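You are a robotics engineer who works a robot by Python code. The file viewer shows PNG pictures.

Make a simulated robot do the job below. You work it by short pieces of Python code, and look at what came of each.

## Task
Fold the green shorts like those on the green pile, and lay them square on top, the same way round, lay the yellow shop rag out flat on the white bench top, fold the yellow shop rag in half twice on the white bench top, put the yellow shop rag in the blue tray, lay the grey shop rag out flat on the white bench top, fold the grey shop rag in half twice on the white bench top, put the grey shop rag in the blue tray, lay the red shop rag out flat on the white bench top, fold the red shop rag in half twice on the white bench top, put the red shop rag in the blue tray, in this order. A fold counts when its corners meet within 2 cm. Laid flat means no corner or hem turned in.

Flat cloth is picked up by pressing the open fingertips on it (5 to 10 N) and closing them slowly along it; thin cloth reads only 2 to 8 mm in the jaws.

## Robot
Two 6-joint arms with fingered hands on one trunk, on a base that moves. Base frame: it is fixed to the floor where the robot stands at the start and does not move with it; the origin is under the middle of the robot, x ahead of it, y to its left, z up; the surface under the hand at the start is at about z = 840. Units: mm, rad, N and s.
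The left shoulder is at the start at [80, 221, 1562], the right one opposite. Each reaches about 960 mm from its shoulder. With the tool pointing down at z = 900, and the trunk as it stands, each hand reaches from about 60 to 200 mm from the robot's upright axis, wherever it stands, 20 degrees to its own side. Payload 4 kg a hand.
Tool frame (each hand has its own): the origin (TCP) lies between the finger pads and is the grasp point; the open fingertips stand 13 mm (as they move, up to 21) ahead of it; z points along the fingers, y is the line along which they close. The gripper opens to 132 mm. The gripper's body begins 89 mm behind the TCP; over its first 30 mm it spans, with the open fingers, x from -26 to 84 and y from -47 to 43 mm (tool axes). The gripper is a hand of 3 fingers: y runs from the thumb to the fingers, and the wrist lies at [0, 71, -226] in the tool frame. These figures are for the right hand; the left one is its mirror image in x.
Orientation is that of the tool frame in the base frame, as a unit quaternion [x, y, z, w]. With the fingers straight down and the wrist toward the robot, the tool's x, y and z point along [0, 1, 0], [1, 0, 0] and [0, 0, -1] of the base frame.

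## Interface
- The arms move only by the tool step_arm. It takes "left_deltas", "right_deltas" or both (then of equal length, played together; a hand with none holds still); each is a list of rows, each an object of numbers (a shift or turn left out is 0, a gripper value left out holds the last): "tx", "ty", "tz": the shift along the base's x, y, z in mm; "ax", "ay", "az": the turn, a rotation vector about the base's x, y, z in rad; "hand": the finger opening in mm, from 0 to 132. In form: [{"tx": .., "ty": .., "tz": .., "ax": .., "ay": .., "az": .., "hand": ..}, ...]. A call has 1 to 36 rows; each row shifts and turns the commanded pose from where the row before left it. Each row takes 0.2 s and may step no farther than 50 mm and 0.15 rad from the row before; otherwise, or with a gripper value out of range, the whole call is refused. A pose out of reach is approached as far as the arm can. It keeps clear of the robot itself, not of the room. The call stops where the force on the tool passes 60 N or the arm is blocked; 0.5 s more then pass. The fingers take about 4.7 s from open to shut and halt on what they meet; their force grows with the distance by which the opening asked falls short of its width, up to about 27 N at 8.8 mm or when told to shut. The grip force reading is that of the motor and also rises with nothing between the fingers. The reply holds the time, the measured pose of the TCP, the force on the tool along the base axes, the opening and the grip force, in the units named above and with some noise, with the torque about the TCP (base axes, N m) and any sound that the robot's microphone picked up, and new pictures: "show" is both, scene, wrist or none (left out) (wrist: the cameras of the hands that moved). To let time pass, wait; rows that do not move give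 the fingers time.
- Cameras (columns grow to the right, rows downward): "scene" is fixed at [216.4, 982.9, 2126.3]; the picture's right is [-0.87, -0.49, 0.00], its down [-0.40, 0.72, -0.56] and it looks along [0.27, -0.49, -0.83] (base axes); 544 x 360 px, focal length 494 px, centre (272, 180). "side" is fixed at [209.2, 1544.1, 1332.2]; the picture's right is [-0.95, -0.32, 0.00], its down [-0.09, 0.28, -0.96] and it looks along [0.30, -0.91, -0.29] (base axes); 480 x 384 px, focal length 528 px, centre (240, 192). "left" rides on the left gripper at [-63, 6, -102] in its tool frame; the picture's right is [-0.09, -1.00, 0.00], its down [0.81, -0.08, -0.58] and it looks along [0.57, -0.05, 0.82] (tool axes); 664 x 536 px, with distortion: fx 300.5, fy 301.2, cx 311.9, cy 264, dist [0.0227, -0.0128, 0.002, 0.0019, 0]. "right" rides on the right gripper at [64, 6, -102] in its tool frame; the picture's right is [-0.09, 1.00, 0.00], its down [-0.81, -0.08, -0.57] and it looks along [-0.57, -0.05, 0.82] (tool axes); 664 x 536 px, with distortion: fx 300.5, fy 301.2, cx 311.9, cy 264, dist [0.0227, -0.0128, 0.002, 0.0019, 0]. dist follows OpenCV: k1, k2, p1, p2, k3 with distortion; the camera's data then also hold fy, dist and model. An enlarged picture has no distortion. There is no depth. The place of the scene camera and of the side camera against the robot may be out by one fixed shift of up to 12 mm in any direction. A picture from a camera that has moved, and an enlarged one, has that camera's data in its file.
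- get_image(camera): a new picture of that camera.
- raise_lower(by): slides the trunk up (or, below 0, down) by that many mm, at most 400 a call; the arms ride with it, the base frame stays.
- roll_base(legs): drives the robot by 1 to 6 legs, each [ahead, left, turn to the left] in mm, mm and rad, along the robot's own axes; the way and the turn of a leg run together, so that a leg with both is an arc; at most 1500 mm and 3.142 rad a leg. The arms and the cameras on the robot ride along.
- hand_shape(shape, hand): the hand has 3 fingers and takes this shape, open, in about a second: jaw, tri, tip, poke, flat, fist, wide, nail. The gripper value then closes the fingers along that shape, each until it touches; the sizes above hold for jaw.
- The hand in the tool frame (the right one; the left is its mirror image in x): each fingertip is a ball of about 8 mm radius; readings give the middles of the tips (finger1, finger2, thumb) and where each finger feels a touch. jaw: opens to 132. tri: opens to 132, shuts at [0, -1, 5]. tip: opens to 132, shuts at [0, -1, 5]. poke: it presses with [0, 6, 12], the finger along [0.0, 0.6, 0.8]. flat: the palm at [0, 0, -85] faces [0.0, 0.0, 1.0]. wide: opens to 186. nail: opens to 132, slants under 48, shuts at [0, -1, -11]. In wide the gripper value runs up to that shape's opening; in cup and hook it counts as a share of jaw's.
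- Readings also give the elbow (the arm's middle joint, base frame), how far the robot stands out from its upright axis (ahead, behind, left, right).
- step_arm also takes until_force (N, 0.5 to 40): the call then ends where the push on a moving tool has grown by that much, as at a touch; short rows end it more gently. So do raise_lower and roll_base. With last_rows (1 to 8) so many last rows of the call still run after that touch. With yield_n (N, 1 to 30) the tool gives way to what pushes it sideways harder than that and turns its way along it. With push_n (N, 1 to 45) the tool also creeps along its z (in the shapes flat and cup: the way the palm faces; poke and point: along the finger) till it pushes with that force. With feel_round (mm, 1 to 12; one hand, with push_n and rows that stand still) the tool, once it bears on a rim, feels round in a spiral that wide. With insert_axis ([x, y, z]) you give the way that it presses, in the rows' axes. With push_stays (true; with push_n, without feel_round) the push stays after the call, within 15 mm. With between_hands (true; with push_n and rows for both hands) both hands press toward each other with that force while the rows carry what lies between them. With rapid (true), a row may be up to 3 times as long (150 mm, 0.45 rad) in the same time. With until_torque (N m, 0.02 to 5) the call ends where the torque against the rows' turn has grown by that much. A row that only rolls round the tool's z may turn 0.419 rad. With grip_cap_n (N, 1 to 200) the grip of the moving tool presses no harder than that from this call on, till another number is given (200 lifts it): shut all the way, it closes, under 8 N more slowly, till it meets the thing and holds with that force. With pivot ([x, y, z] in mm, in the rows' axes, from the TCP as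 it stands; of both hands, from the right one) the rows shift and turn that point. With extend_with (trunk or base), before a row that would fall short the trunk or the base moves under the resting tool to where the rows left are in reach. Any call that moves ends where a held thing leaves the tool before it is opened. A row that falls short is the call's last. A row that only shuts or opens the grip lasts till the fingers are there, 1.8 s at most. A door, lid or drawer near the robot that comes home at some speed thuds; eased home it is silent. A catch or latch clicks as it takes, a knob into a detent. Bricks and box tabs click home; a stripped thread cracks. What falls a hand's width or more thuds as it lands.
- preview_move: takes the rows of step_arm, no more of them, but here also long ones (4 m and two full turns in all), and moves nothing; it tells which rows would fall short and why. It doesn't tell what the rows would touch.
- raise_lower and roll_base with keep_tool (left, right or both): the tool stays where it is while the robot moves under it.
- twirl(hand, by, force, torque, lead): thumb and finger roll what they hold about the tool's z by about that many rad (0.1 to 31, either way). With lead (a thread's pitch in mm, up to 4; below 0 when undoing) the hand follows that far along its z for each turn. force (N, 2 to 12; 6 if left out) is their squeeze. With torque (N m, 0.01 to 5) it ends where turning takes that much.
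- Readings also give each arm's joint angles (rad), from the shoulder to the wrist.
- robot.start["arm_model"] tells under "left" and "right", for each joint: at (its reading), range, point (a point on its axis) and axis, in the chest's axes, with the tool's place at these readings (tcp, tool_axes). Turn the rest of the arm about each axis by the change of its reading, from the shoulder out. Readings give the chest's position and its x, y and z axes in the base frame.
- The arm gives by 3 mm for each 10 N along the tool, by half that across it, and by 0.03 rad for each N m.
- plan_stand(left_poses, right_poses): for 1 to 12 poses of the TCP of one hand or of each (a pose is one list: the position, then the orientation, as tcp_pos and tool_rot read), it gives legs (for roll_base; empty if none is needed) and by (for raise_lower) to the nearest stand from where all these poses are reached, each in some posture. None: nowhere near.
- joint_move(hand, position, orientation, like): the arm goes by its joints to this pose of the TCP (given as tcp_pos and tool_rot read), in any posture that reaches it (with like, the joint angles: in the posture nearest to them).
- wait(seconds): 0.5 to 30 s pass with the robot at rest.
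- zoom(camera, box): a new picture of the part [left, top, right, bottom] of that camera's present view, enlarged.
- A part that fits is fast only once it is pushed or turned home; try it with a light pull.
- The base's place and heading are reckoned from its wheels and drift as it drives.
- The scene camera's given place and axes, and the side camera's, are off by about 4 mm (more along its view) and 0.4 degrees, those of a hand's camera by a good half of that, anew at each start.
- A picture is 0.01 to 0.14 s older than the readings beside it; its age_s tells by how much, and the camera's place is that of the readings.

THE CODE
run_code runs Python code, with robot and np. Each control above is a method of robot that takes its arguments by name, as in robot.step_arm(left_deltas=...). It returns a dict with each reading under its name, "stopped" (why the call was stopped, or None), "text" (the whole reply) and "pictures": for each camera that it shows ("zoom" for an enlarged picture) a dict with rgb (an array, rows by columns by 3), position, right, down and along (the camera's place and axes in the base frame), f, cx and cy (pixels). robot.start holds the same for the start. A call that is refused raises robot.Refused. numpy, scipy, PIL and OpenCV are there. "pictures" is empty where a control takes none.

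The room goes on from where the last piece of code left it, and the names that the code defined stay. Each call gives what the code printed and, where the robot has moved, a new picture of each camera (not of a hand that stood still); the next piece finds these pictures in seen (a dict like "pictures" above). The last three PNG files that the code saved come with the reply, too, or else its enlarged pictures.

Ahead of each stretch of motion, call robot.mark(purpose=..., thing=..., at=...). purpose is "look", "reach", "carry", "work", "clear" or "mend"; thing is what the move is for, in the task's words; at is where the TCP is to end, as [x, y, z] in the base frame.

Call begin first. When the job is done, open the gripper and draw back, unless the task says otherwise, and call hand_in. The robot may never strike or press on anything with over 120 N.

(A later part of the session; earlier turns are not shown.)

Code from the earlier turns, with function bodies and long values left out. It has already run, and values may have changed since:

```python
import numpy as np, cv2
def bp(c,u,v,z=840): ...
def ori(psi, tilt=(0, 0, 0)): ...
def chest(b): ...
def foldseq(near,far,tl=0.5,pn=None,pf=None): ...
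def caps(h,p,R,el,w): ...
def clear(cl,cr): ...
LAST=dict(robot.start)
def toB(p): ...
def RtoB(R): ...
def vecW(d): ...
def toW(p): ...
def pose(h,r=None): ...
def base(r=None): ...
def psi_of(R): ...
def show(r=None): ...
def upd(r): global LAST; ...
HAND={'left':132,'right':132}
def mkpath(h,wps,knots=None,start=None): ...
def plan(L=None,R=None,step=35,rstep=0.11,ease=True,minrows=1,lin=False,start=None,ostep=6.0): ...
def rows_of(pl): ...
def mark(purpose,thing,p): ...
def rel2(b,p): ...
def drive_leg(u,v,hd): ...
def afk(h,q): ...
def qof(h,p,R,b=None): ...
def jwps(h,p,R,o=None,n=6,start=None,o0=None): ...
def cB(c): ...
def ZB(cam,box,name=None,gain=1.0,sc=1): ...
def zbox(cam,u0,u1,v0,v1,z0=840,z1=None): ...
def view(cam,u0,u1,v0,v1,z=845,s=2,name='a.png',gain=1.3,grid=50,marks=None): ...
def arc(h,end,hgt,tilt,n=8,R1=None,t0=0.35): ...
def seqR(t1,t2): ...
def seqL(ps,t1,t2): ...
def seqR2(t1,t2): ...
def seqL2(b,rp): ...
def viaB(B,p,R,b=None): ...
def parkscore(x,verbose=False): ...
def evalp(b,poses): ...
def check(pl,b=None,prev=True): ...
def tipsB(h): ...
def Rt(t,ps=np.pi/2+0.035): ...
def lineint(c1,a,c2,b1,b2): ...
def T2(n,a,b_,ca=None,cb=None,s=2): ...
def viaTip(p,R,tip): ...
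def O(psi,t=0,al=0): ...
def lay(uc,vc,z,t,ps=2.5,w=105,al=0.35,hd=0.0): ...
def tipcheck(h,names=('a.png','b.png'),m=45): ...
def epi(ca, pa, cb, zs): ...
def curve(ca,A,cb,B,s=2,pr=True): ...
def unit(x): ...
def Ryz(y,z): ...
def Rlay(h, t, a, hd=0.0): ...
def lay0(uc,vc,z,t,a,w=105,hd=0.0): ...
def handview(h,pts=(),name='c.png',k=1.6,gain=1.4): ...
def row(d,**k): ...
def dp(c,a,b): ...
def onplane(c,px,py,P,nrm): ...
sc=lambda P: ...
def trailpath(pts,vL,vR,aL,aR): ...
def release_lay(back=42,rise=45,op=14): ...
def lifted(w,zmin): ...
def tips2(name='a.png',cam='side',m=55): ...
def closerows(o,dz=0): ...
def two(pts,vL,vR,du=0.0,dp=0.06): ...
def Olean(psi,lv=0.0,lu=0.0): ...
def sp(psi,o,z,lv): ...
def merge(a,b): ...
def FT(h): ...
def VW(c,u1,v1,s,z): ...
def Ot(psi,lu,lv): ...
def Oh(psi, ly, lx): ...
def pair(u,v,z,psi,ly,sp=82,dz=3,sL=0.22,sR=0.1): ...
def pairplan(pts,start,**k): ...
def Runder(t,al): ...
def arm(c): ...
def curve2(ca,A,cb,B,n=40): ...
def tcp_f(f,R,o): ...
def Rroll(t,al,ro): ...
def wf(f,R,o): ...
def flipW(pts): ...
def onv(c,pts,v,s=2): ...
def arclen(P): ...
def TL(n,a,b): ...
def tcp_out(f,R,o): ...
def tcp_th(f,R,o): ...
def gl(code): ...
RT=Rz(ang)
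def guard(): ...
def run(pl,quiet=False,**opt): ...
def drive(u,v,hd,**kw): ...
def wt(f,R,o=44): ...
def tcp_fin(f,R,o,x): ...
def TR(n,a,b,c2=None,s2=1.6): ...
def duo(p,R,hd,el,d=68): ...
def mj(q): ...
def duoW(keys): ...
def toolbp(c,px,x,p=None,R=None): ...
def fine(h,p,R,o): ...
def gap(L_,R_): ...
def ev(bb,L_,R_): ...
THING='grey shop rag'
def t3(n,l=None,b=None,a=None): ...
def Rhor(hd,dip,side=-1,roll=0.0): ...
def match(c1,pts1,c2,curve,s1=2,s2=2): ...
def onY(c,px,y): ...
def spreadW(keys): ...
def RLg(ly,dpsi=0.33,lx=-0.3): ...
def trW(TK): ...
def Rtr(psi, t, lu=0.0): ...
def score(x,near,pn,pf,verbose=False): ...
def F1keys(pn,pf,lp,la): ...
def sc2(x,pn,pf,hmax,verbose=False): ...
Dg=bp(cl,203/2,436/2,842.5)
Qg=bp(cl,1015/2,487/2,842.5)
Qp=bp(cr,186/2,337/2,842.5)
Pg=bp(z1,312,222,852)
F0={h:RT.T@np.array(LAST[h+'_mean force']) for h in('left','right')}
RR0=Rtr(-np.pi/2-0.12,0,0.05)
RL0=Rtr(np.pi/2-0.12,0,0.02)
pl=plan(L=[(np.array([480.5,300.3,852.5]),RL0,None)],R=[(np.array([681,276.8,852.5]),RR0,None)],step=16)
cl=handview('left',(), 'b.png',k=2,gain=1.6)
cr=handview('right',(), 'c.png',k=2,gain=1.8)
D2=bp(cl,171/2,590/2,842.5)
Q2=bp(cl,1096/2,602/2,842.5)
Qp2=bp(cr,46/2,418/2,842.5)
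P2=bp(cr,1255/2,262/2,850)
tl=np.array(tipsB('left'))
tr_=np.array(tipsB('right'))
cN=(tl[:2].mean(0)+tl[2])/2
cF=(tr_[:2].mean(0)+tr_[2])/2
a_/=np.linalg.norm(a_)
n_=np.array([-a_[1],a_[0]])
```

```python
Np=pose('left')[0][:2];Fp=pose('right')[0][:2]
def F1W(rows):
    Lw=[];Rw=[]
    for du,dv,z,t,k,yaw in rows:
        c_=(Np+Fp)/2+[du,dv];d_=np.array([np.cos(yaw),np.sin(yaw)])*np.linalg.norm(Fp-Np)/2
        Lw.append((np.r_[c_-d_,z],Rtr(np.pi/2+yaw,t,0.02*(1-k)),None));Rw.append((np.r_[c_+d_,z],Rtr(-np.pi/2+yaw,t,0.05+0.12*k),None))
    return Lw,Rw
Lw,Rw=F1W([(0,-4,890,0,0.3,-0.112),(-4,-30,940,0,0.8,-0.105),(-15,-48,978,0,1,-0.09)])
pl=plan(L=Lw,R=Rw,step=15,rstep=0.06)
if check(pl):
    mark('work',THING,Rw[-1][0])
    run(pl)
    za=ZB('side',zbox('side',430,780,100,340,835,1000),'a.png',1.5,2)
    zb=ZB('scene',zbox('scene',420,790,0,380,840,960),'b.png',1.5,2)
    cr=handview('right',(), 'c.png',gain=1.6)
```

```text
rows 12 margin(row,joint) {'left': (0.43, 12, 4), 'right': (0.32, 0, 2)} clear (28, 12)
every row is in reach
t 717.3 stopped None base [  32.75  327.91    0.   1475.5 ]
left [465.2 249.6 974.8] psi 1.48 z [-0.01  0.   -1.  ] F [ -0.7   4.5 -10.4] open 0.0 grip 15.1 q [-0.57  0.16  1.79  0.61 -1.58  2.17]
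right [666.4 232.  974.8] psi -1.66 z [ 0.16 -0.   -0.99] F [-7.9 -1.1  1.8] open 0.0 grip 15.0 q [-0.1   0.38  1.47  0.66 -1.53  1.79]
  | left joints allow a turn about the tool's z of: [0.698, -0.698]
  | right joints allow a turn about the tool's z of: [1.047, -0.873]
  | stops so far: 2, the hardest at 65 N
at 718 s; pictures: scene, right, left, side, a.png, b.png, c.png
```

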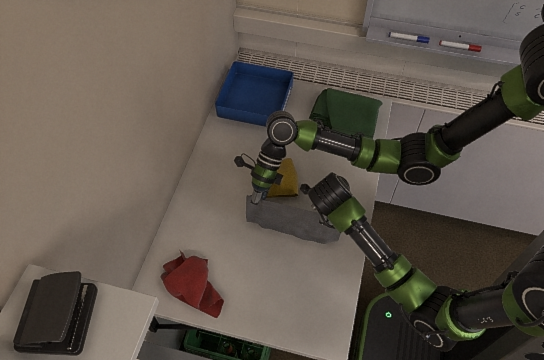

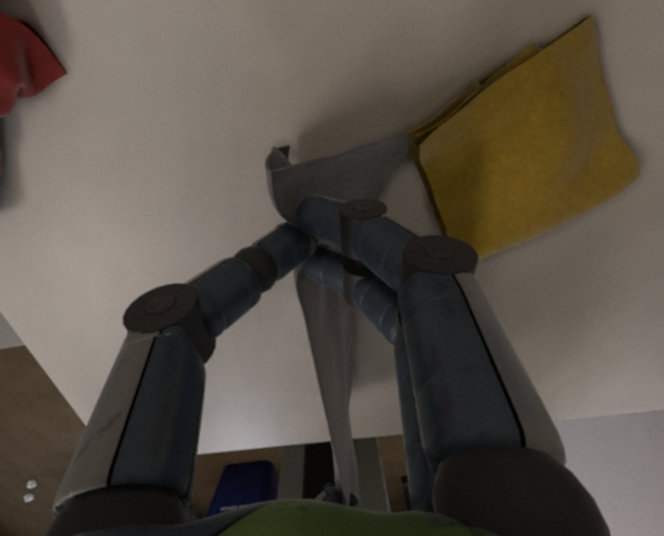

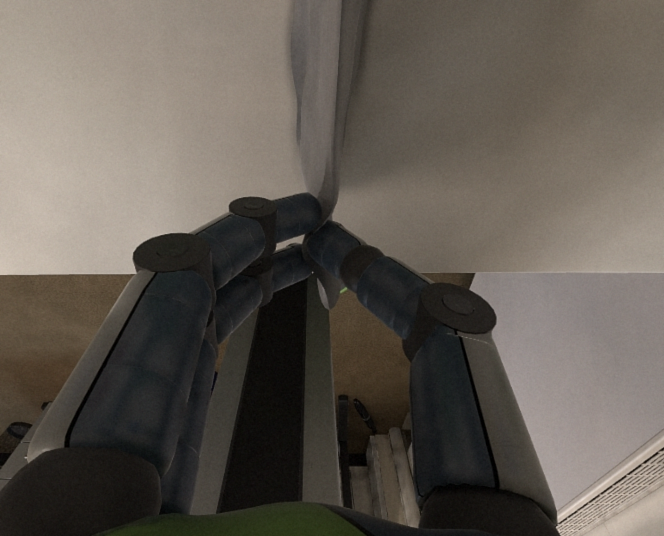

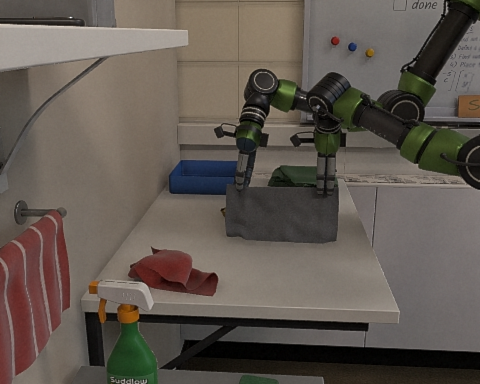

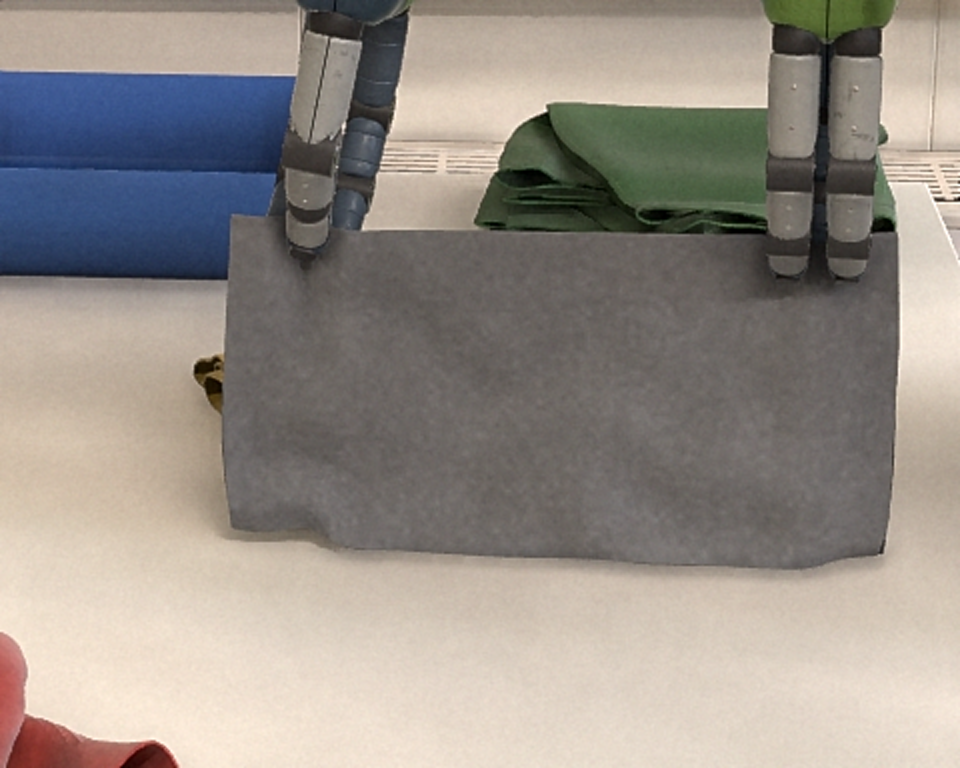

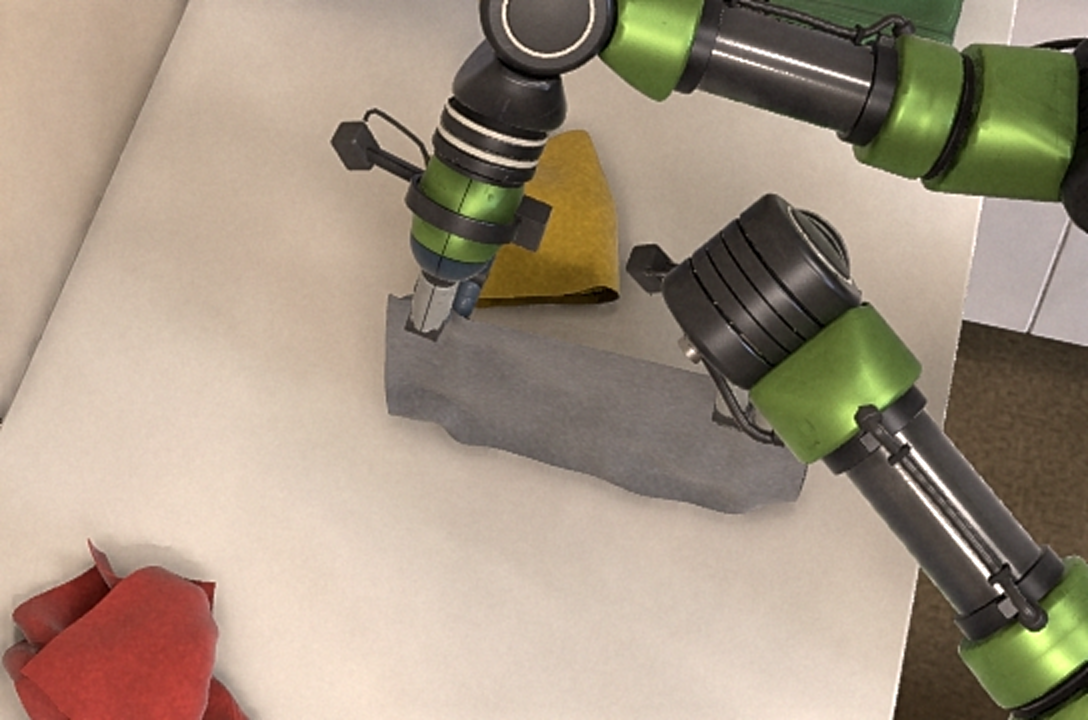

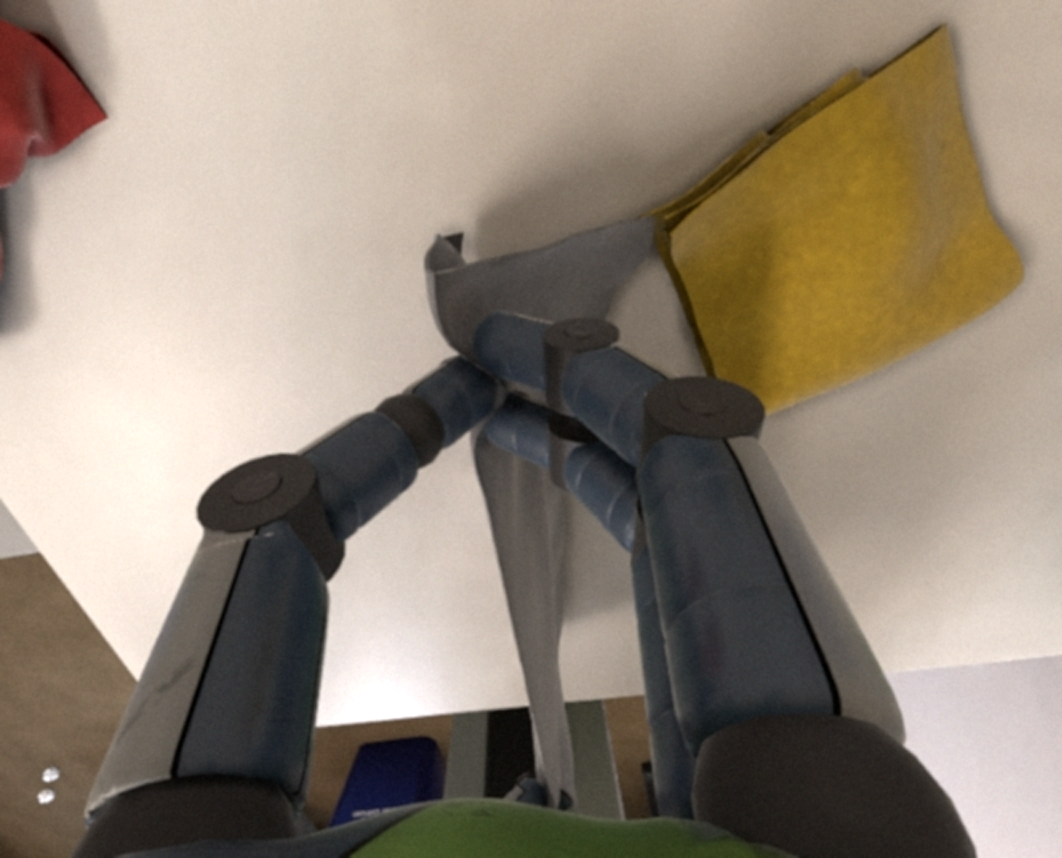

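```python
Lw,Rw=F1W([(-70,-36,977,0.05,1,-0.05),(-126,-12,974,0.12,1,-0.01),(-136,32,958,0.22,1,0),(-136,80,922,0.34,1,0)])
pl=plan(L=Lw,R=Rw,step=16,rstep=0.06)
if check(pl):
    run(pl)
    za=ZB('side',zbox('side',290,680,120,400,835,950),'a.png',1.5,2)
    zb=ZB('scene',zbox('scene',300,760,40,420,840,930),'b.png',1.5,2)
    cr=handview('right',(), 'c.png',gain=1.6)
```

```text
rows 17 margin(row,joint) {'left': (0.41, 11, 2), 'right': (0.41, 9, 4)} clear (23, 6)
every row is in reach
t 722.0 stopped None base [  31.28  329.42    0.   1475.5 ]
left [343.7 369.7 922.2] psi 1.58 z [ 0.   -0.33 -0.94] F [ -0.6   4.5 -11. ] open 0.0 grip 15.3 q [-0.17 -0.39  2.07  1.02 -1.48  1.75]
right [545.5 368.2 922.5] psi -1.6 z [ 0.17 -0.33 -0.93] F [-6.7 -0.9  2.6] open 0.0 grip 15.6 q [-0.6   0.26  1.51  0.21 -1.45  2.11]
  | left joints allow a turn about the tool's z of: [0.873, -1.047]
  | right joints allow a turn about the tool's z of: [0.698, -1.047]
  | stops so far: 2, the hardest at 65 N
at 722 s; pictures: scene, right, left, side, a.png, b.png, c.png
```

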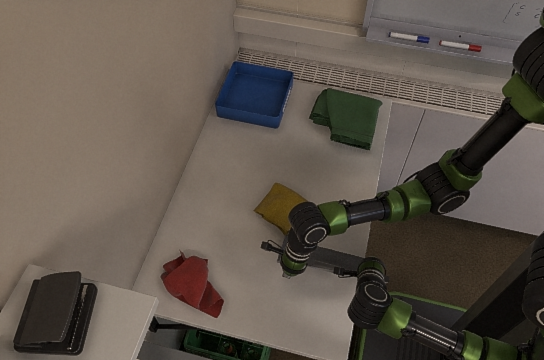

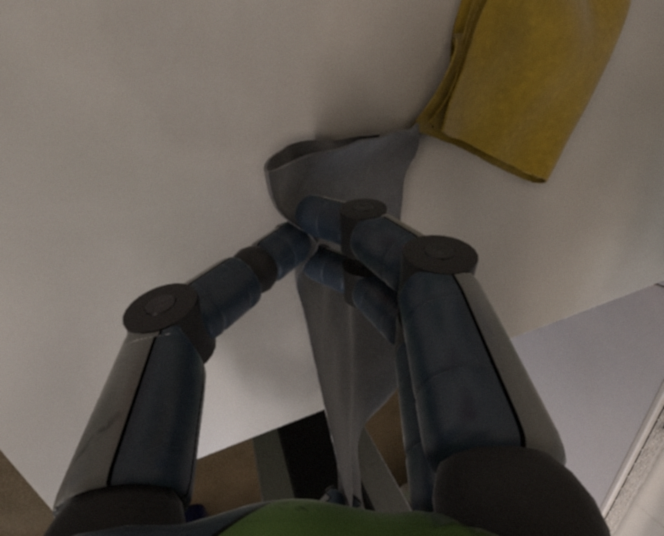

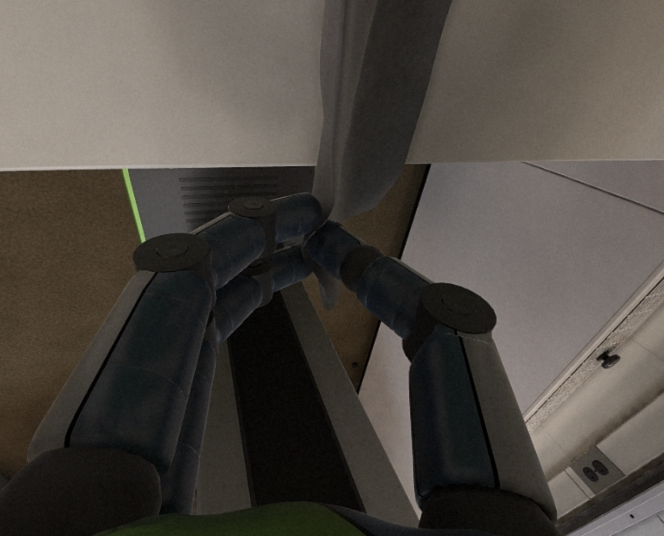

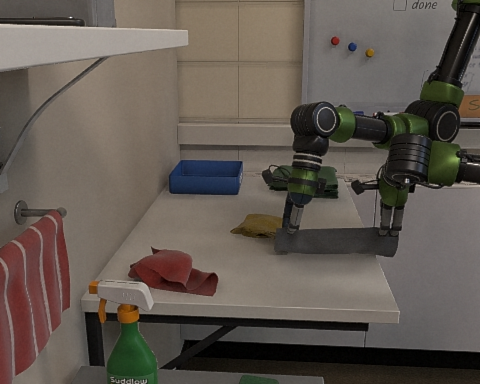

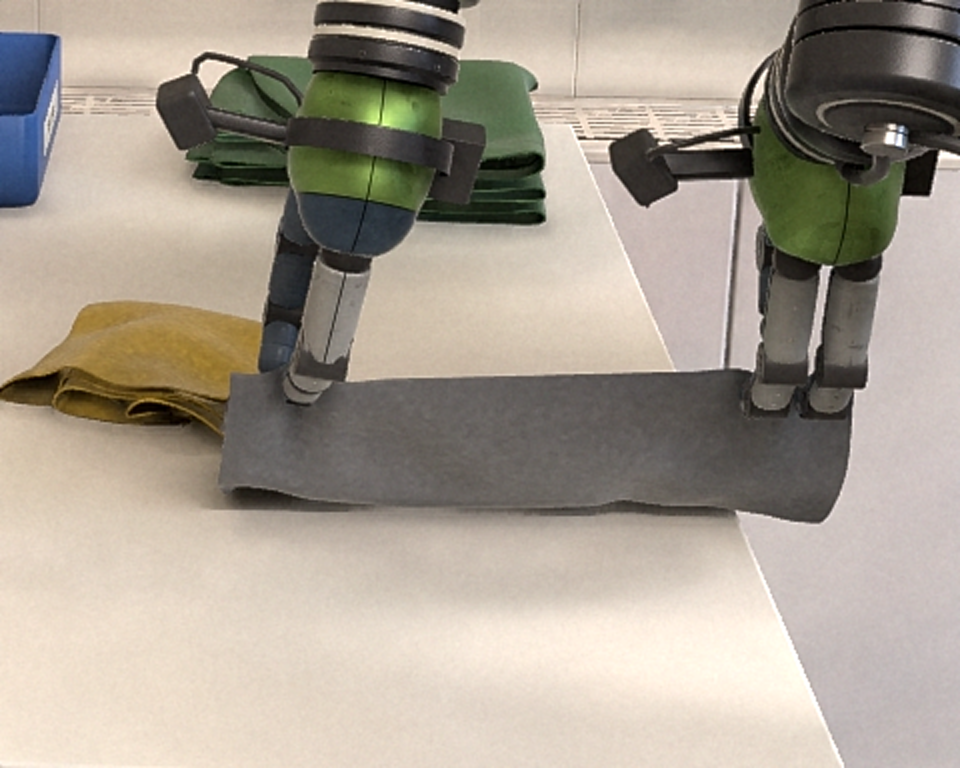

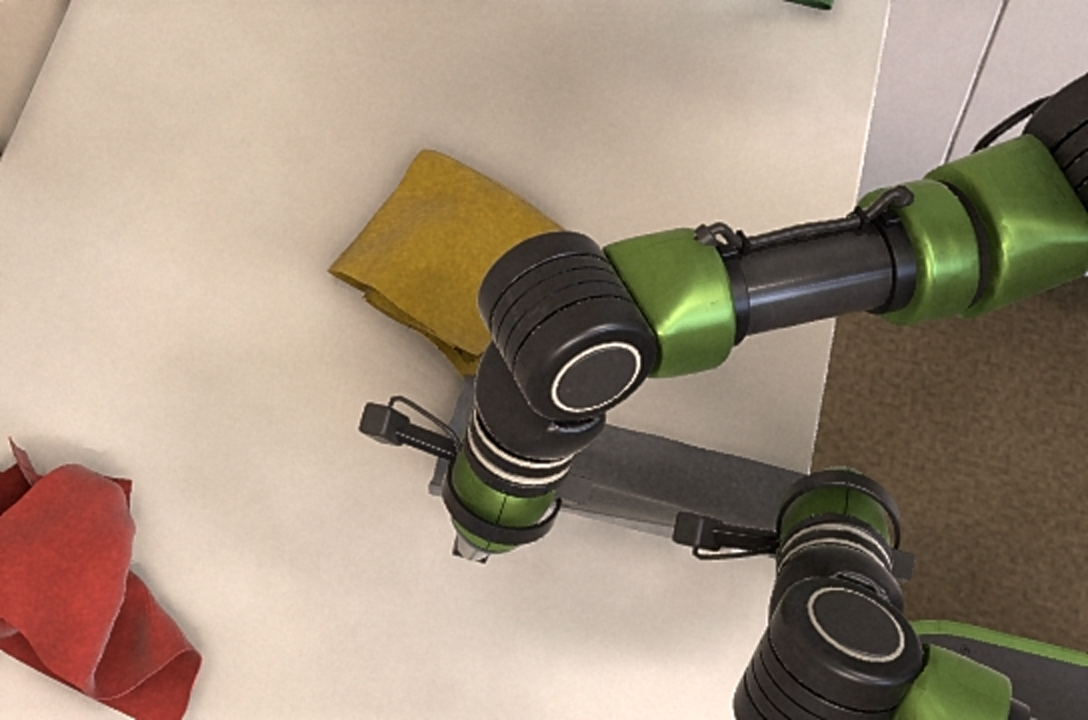

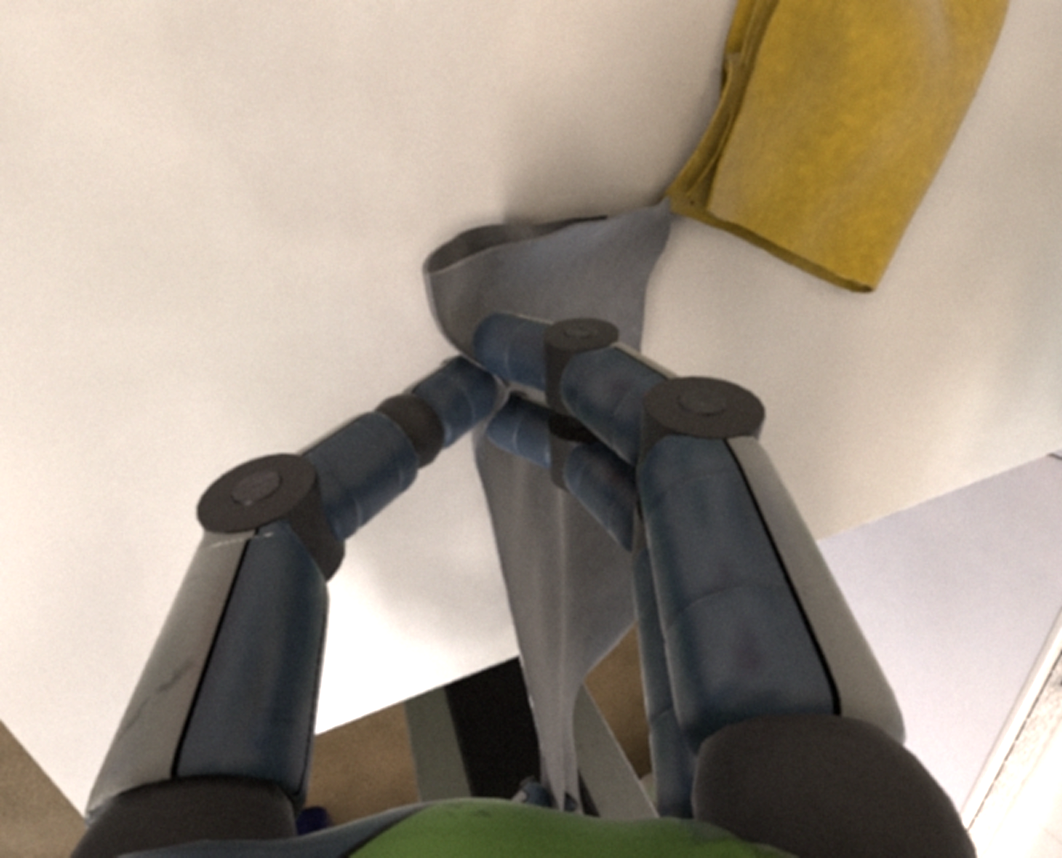

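```python
Lw,Rw=F1W([(-136,120,886,0.45,1,0),(-136,146,863,0.55,0.5,0)])
pl=plan(L=Lw,R=Rw,step=14,rstep=0.06)
if check(pl):
    run(pl)
    za=ZB('side',zbox('side',290,680,120,460,835,900),'a.png',1.5,2)
    cl=handview('left',(), 'b.png',gain=1.6)
    cr=handview('right',(), 'c.png',gain=1.6)
```

```text
rows 9 margin(row,joint) {'left': (0.25, 9, 4), 'right': (0.38, 9, 5)} clear (47, 2)
every row is in reach
t 724.7 stopped None base [  31.5   329.88    0.   1475.5 ]
left [344.1 434.6 863. ] psi 1.57 z [ 0.01 -0.52 -0.85] F [ -0.2   5.2 -11.2] open 0.0 grip 15.2 q [ 0.26 -0.35  1.76  1.2  -1.76  1.33]
right [546.4 434.5 862.8] psi -1.6 z [ 0.1  -0.52 -0.85] F [-7.  -0.7  2.8] open 0.0 grip 14.9 q [-0.75  0.55  0.9   0.04 -1.26  2.28]
  | left joints allow a turn about the tool's z of: [0.524, -1.571]
  | right joints allow a turn about the tool's z of: [0.524, -0.698]
  | stops so far: 2, the hardest at 65 N
at 725 s; pictures: scene, right, left, side, a.png, b.png, c.png
```

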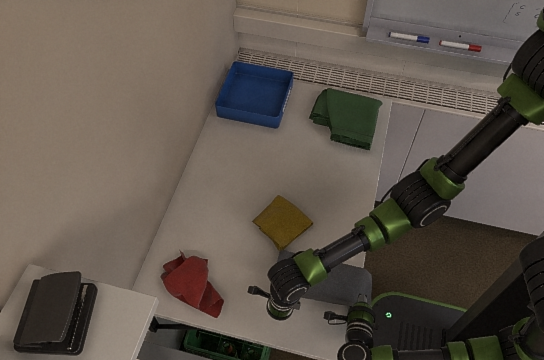

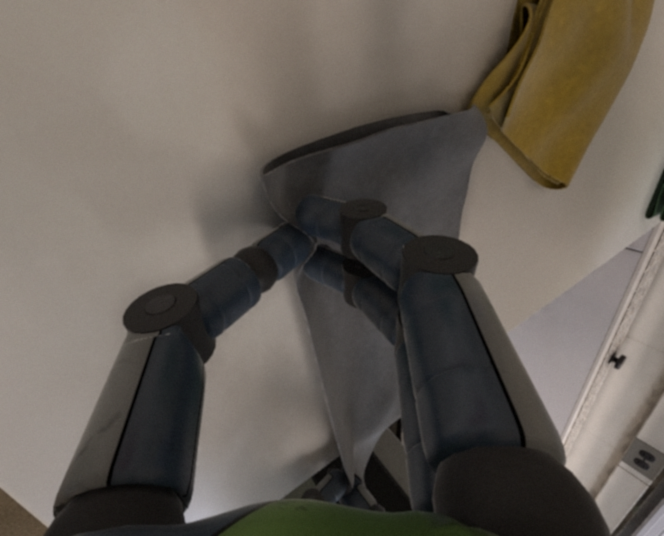

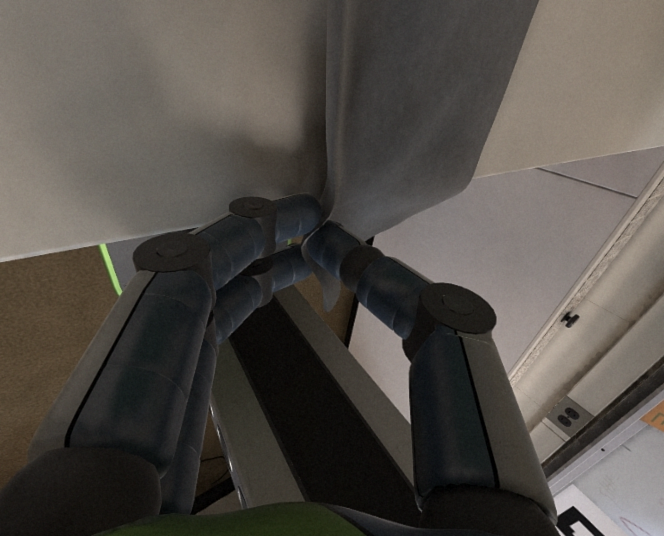

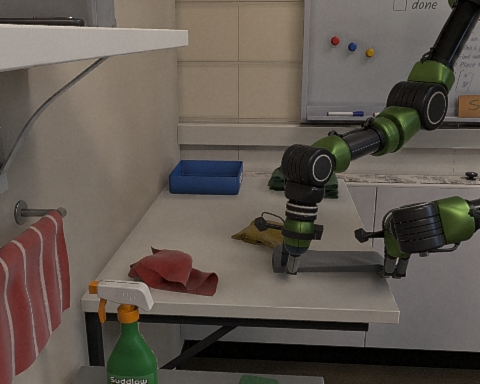

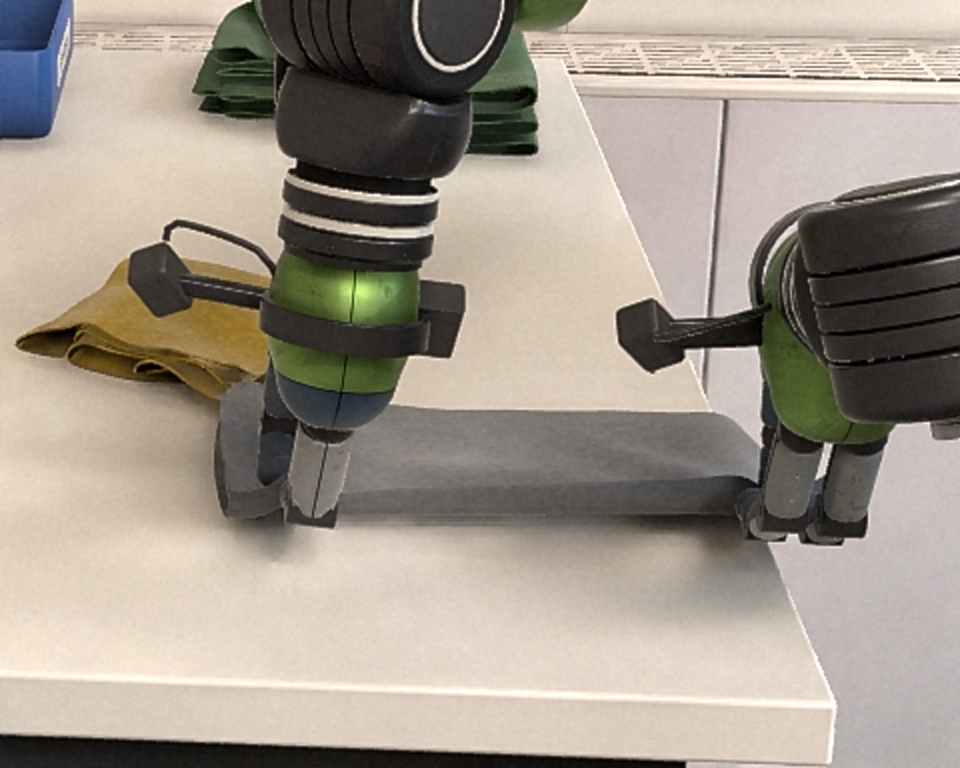

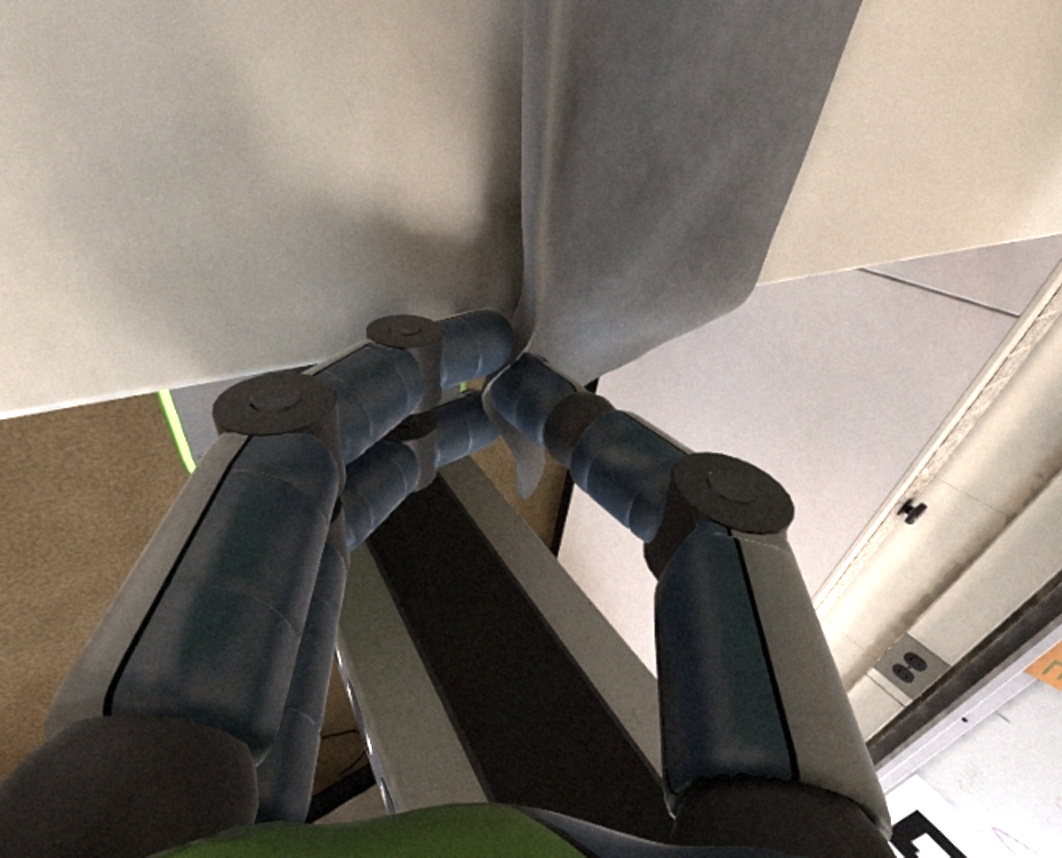

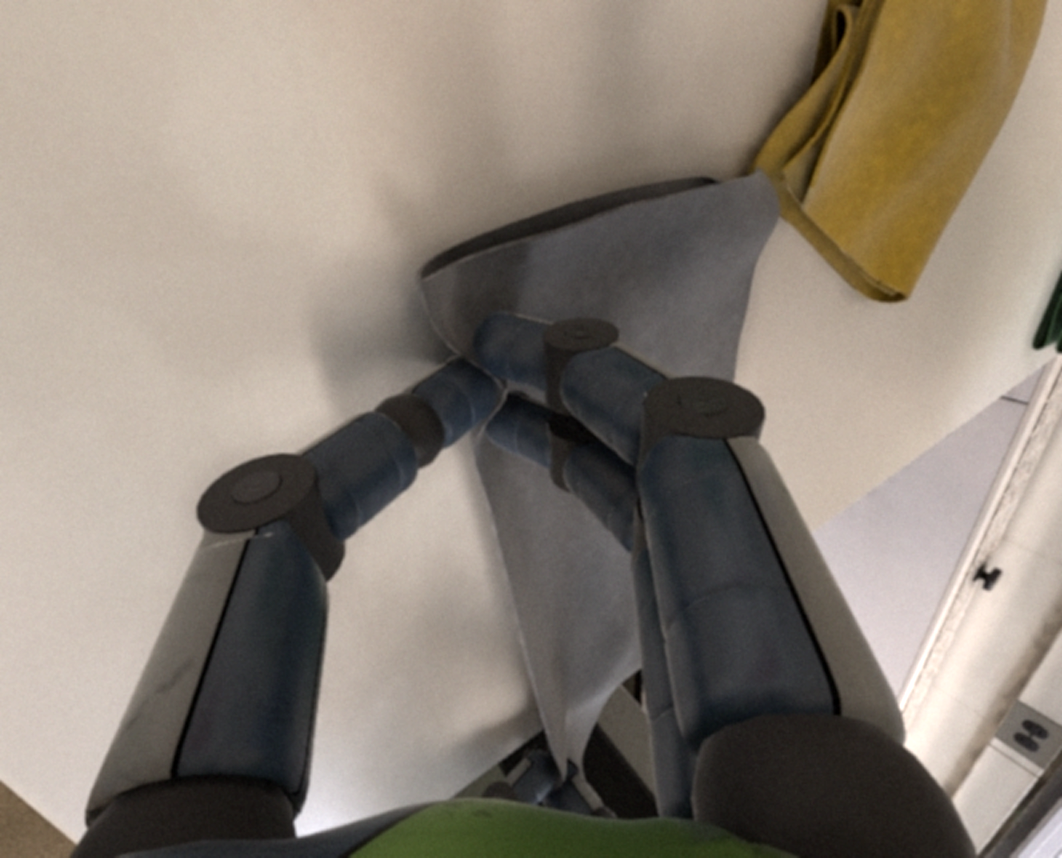

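```python
tL=np.array(tipsB('left'));tR=np.array(tipsB('right'));fL=tL[:2].mean(0);thR=tR[2];print(fL.round(1),thR.round(1))
def RLs(t): return Rtr(np.pi/2,t,0.01)
def RRs(t): return Rtr(-np.pi/2,t,0.1)
Lw=[wf(fL+[0,6,-1],RLs(0.52),14),wf(fL+[0,20,0],RLs(0.42),26),wf(fL+[0,28,24],RLs(0.35),30),wf(fL+[5,10,70],RLs(0.15),30)]
Rw=[wt(thR+[0,6,-1],RRs(0.52),14),wt(thR+[0,20,0],RRs(0.42),26),wt(thR+[0,28,24],RRs(0.35),30),wt(thR+[5,10,70],RRs(0.15),30)]
pl=plan(L=Lw,R=Rw,step=13,rstep=0.07,ostep=5.5)
if check(pl):
    mark('clear',THING,Rw[-1][0])
    run(pl)
    za=ZB('side',zbox('side',290,740,160,460,800,900),'a.png',1.5,2)
    cl=handview('left',(), 'b.png',gain=1.6)
    cr=handview('right',(), 'c.png',gain=1.6)
```

```text
[344.5 435.5 856.6] [547.3 437.8 856.6]
rows 13 margin(row,joint) {'left': (0.23, 8, 4), 'right': (0.38, 0, 5)} clear (57, 0)
every row is in reach
t 727.8 stopped None base [  31.37  329.4     0.   1475.5 ]
left [349.6 421.5 935.2] psi 1.57 z [ 0.01 -0.15 -0.99] F [ -2.    5.4 -11.8] open 29.2 grip 0.1 q [-0.11 -0.38  2.16  0.84 -1.62  1.79]
right [551.6 424.4 934.2] psi -1.58 z [ 0.1  -0.15 -0.98] F [-6.4 -0.5  2.3] open 30.4 grip 0.0 q [-0.59  0.34  1.44  0.4  -1.4   2.13]
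  | left joints allow a turn about the tool's z of: [0.524, -1.047]
  | right joints allow a turn about the tool's z of: [0.698, -1.222]
  | stops so far: 2, the hardest at 65 N
at 728 s; pictures: scene, right, left, side, a.png, b.png, c.png
```

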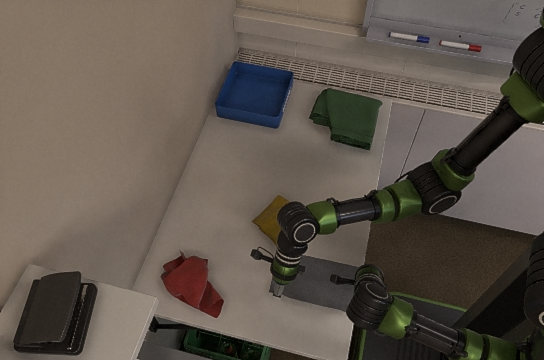

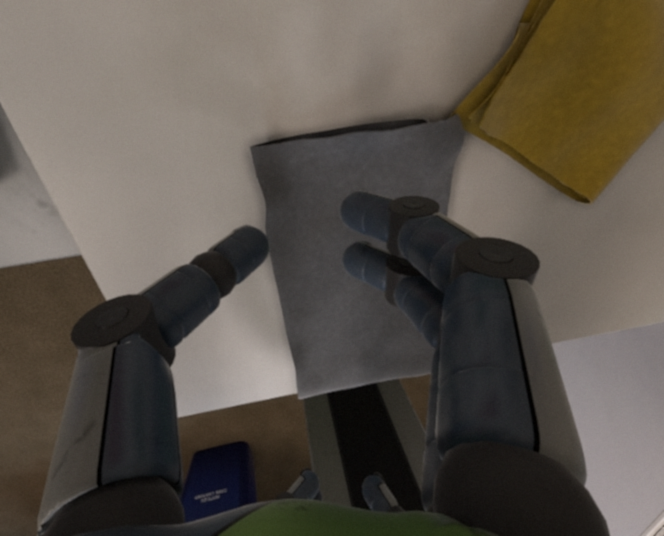

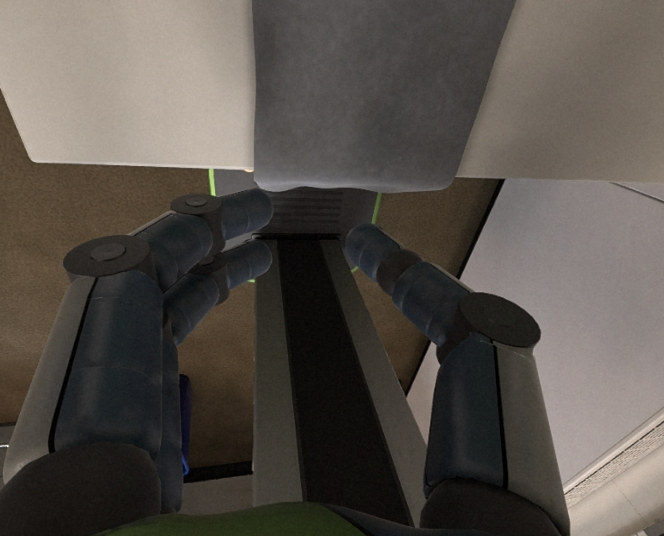

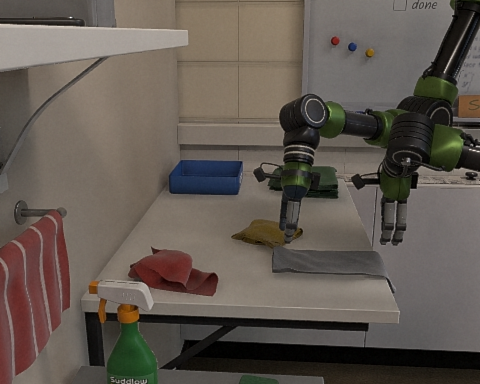

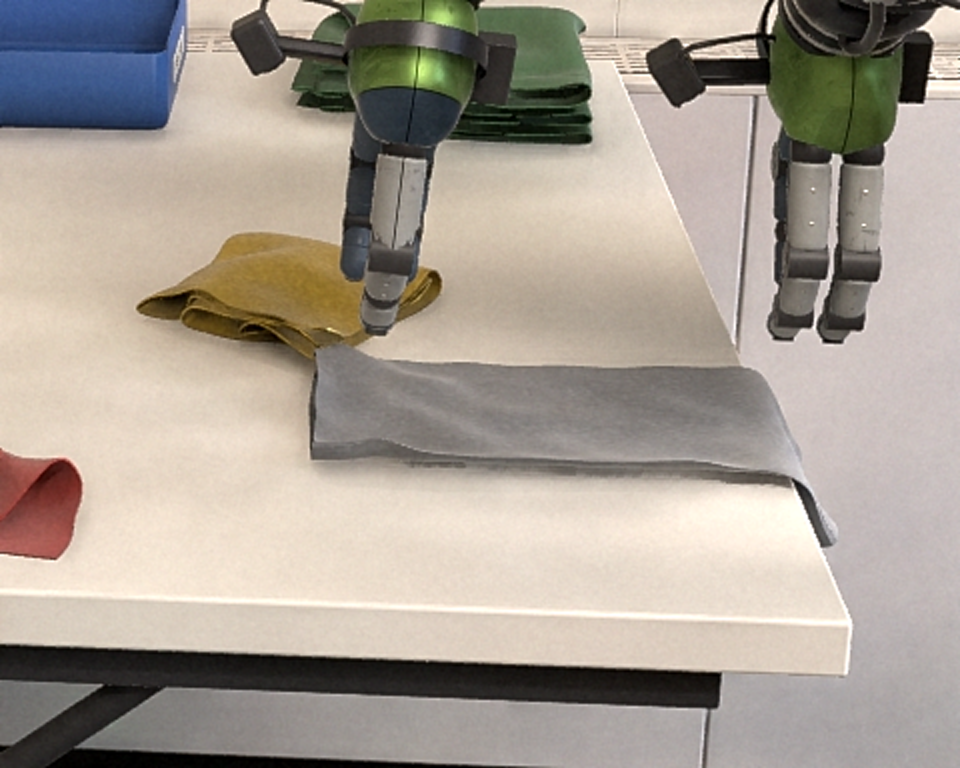

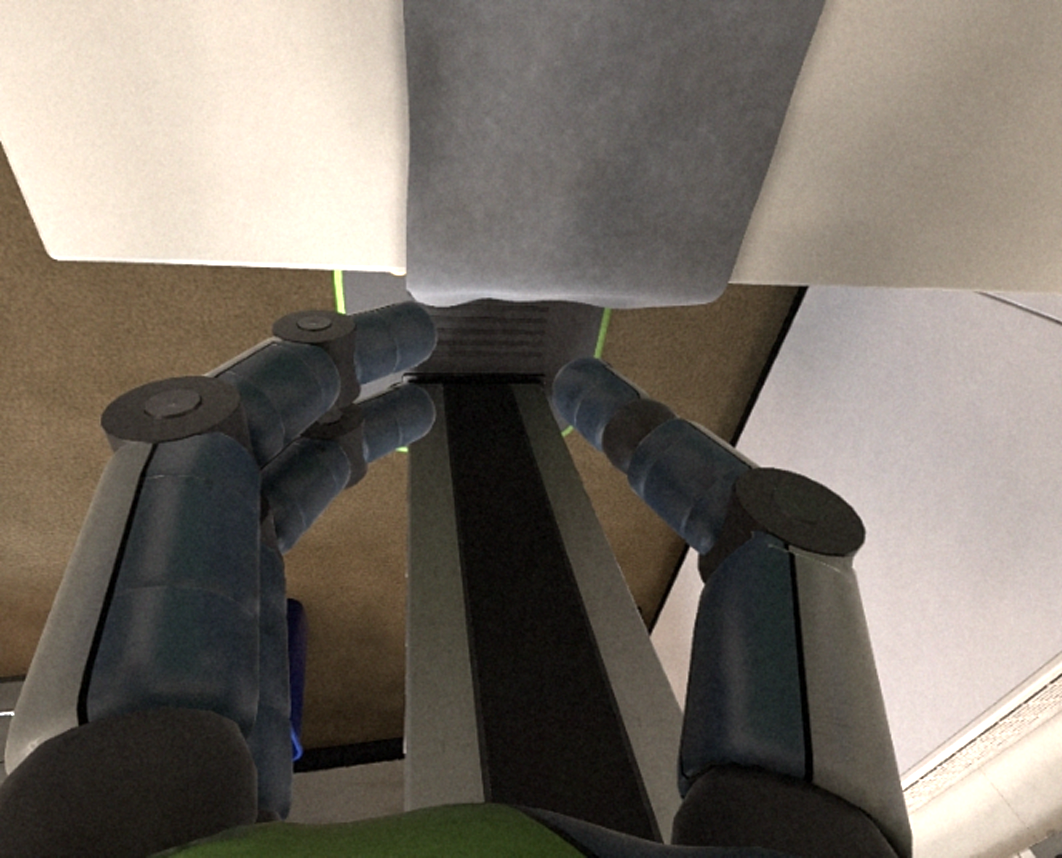

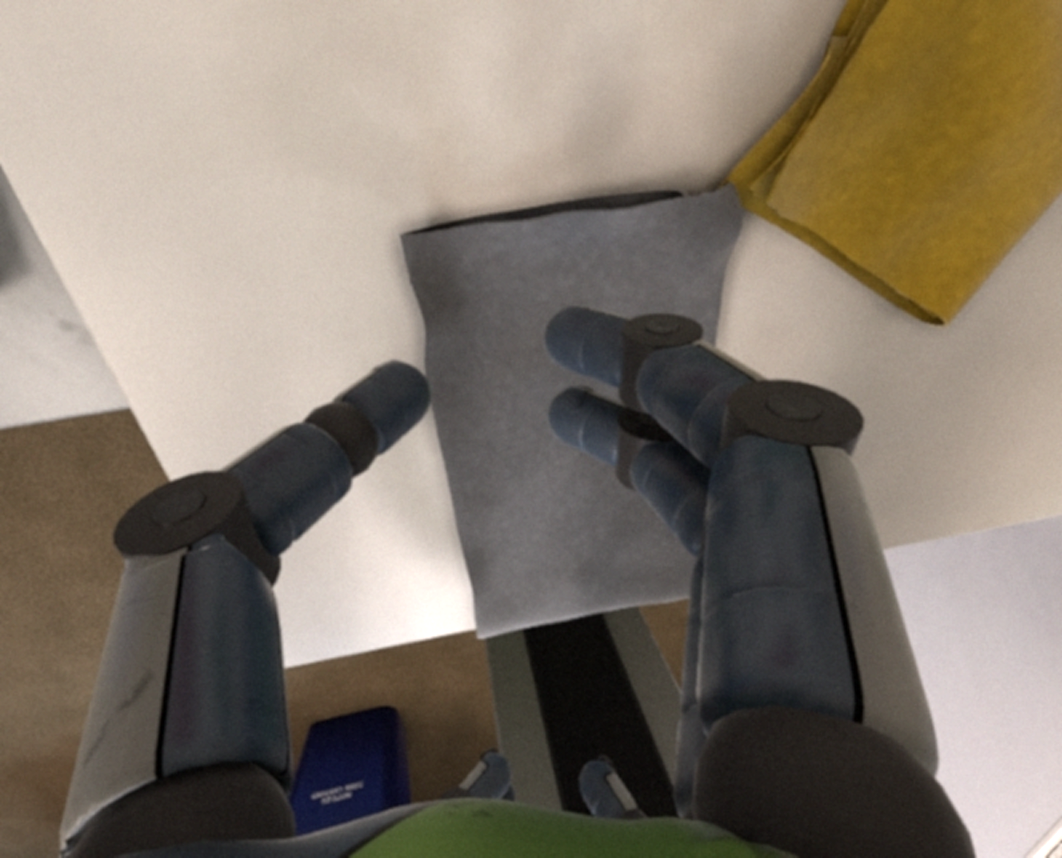

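```python
z1=ZB('right',[390,50,560,187],'a.png',1.9,2)
z2=ZB('side',zbox('side',540,720,240,330,835,885),'b.png',1.5,2)
z3=ZB('side',zbox('side',300,400,320,460,790,860),'c.png',1.5,2)
print('far crease corner',bp(cr,402/1.6,236/1.6,848).round(),'P',bp(cr,738/1.6,187/1.6,853).round(),'Qp?',bp(cr,680/1.6,193/1.6,843).round())
print('at the edge: crease',bp(cl,407/1.6,272/1.6,845).round(),'hem',bp(cl,730/1.6,285/1.6,844).round(),'edge',bp(cl,200/1.6,265/1.6,840.5).round(),bp(cl,900/1.6,288/1.6,840.5).round())
```

```text
far crease corner [581. 446. 848.] P [584. 318. 853.] Qp? [583. 336. 843.]
at the edge: crease [351. 445. 845.] hem [350. 305. 844.] edge [349. 520. 840.] [351. 214. 840.]
at 728 s; pictures: a.png, b.png, c.png
```

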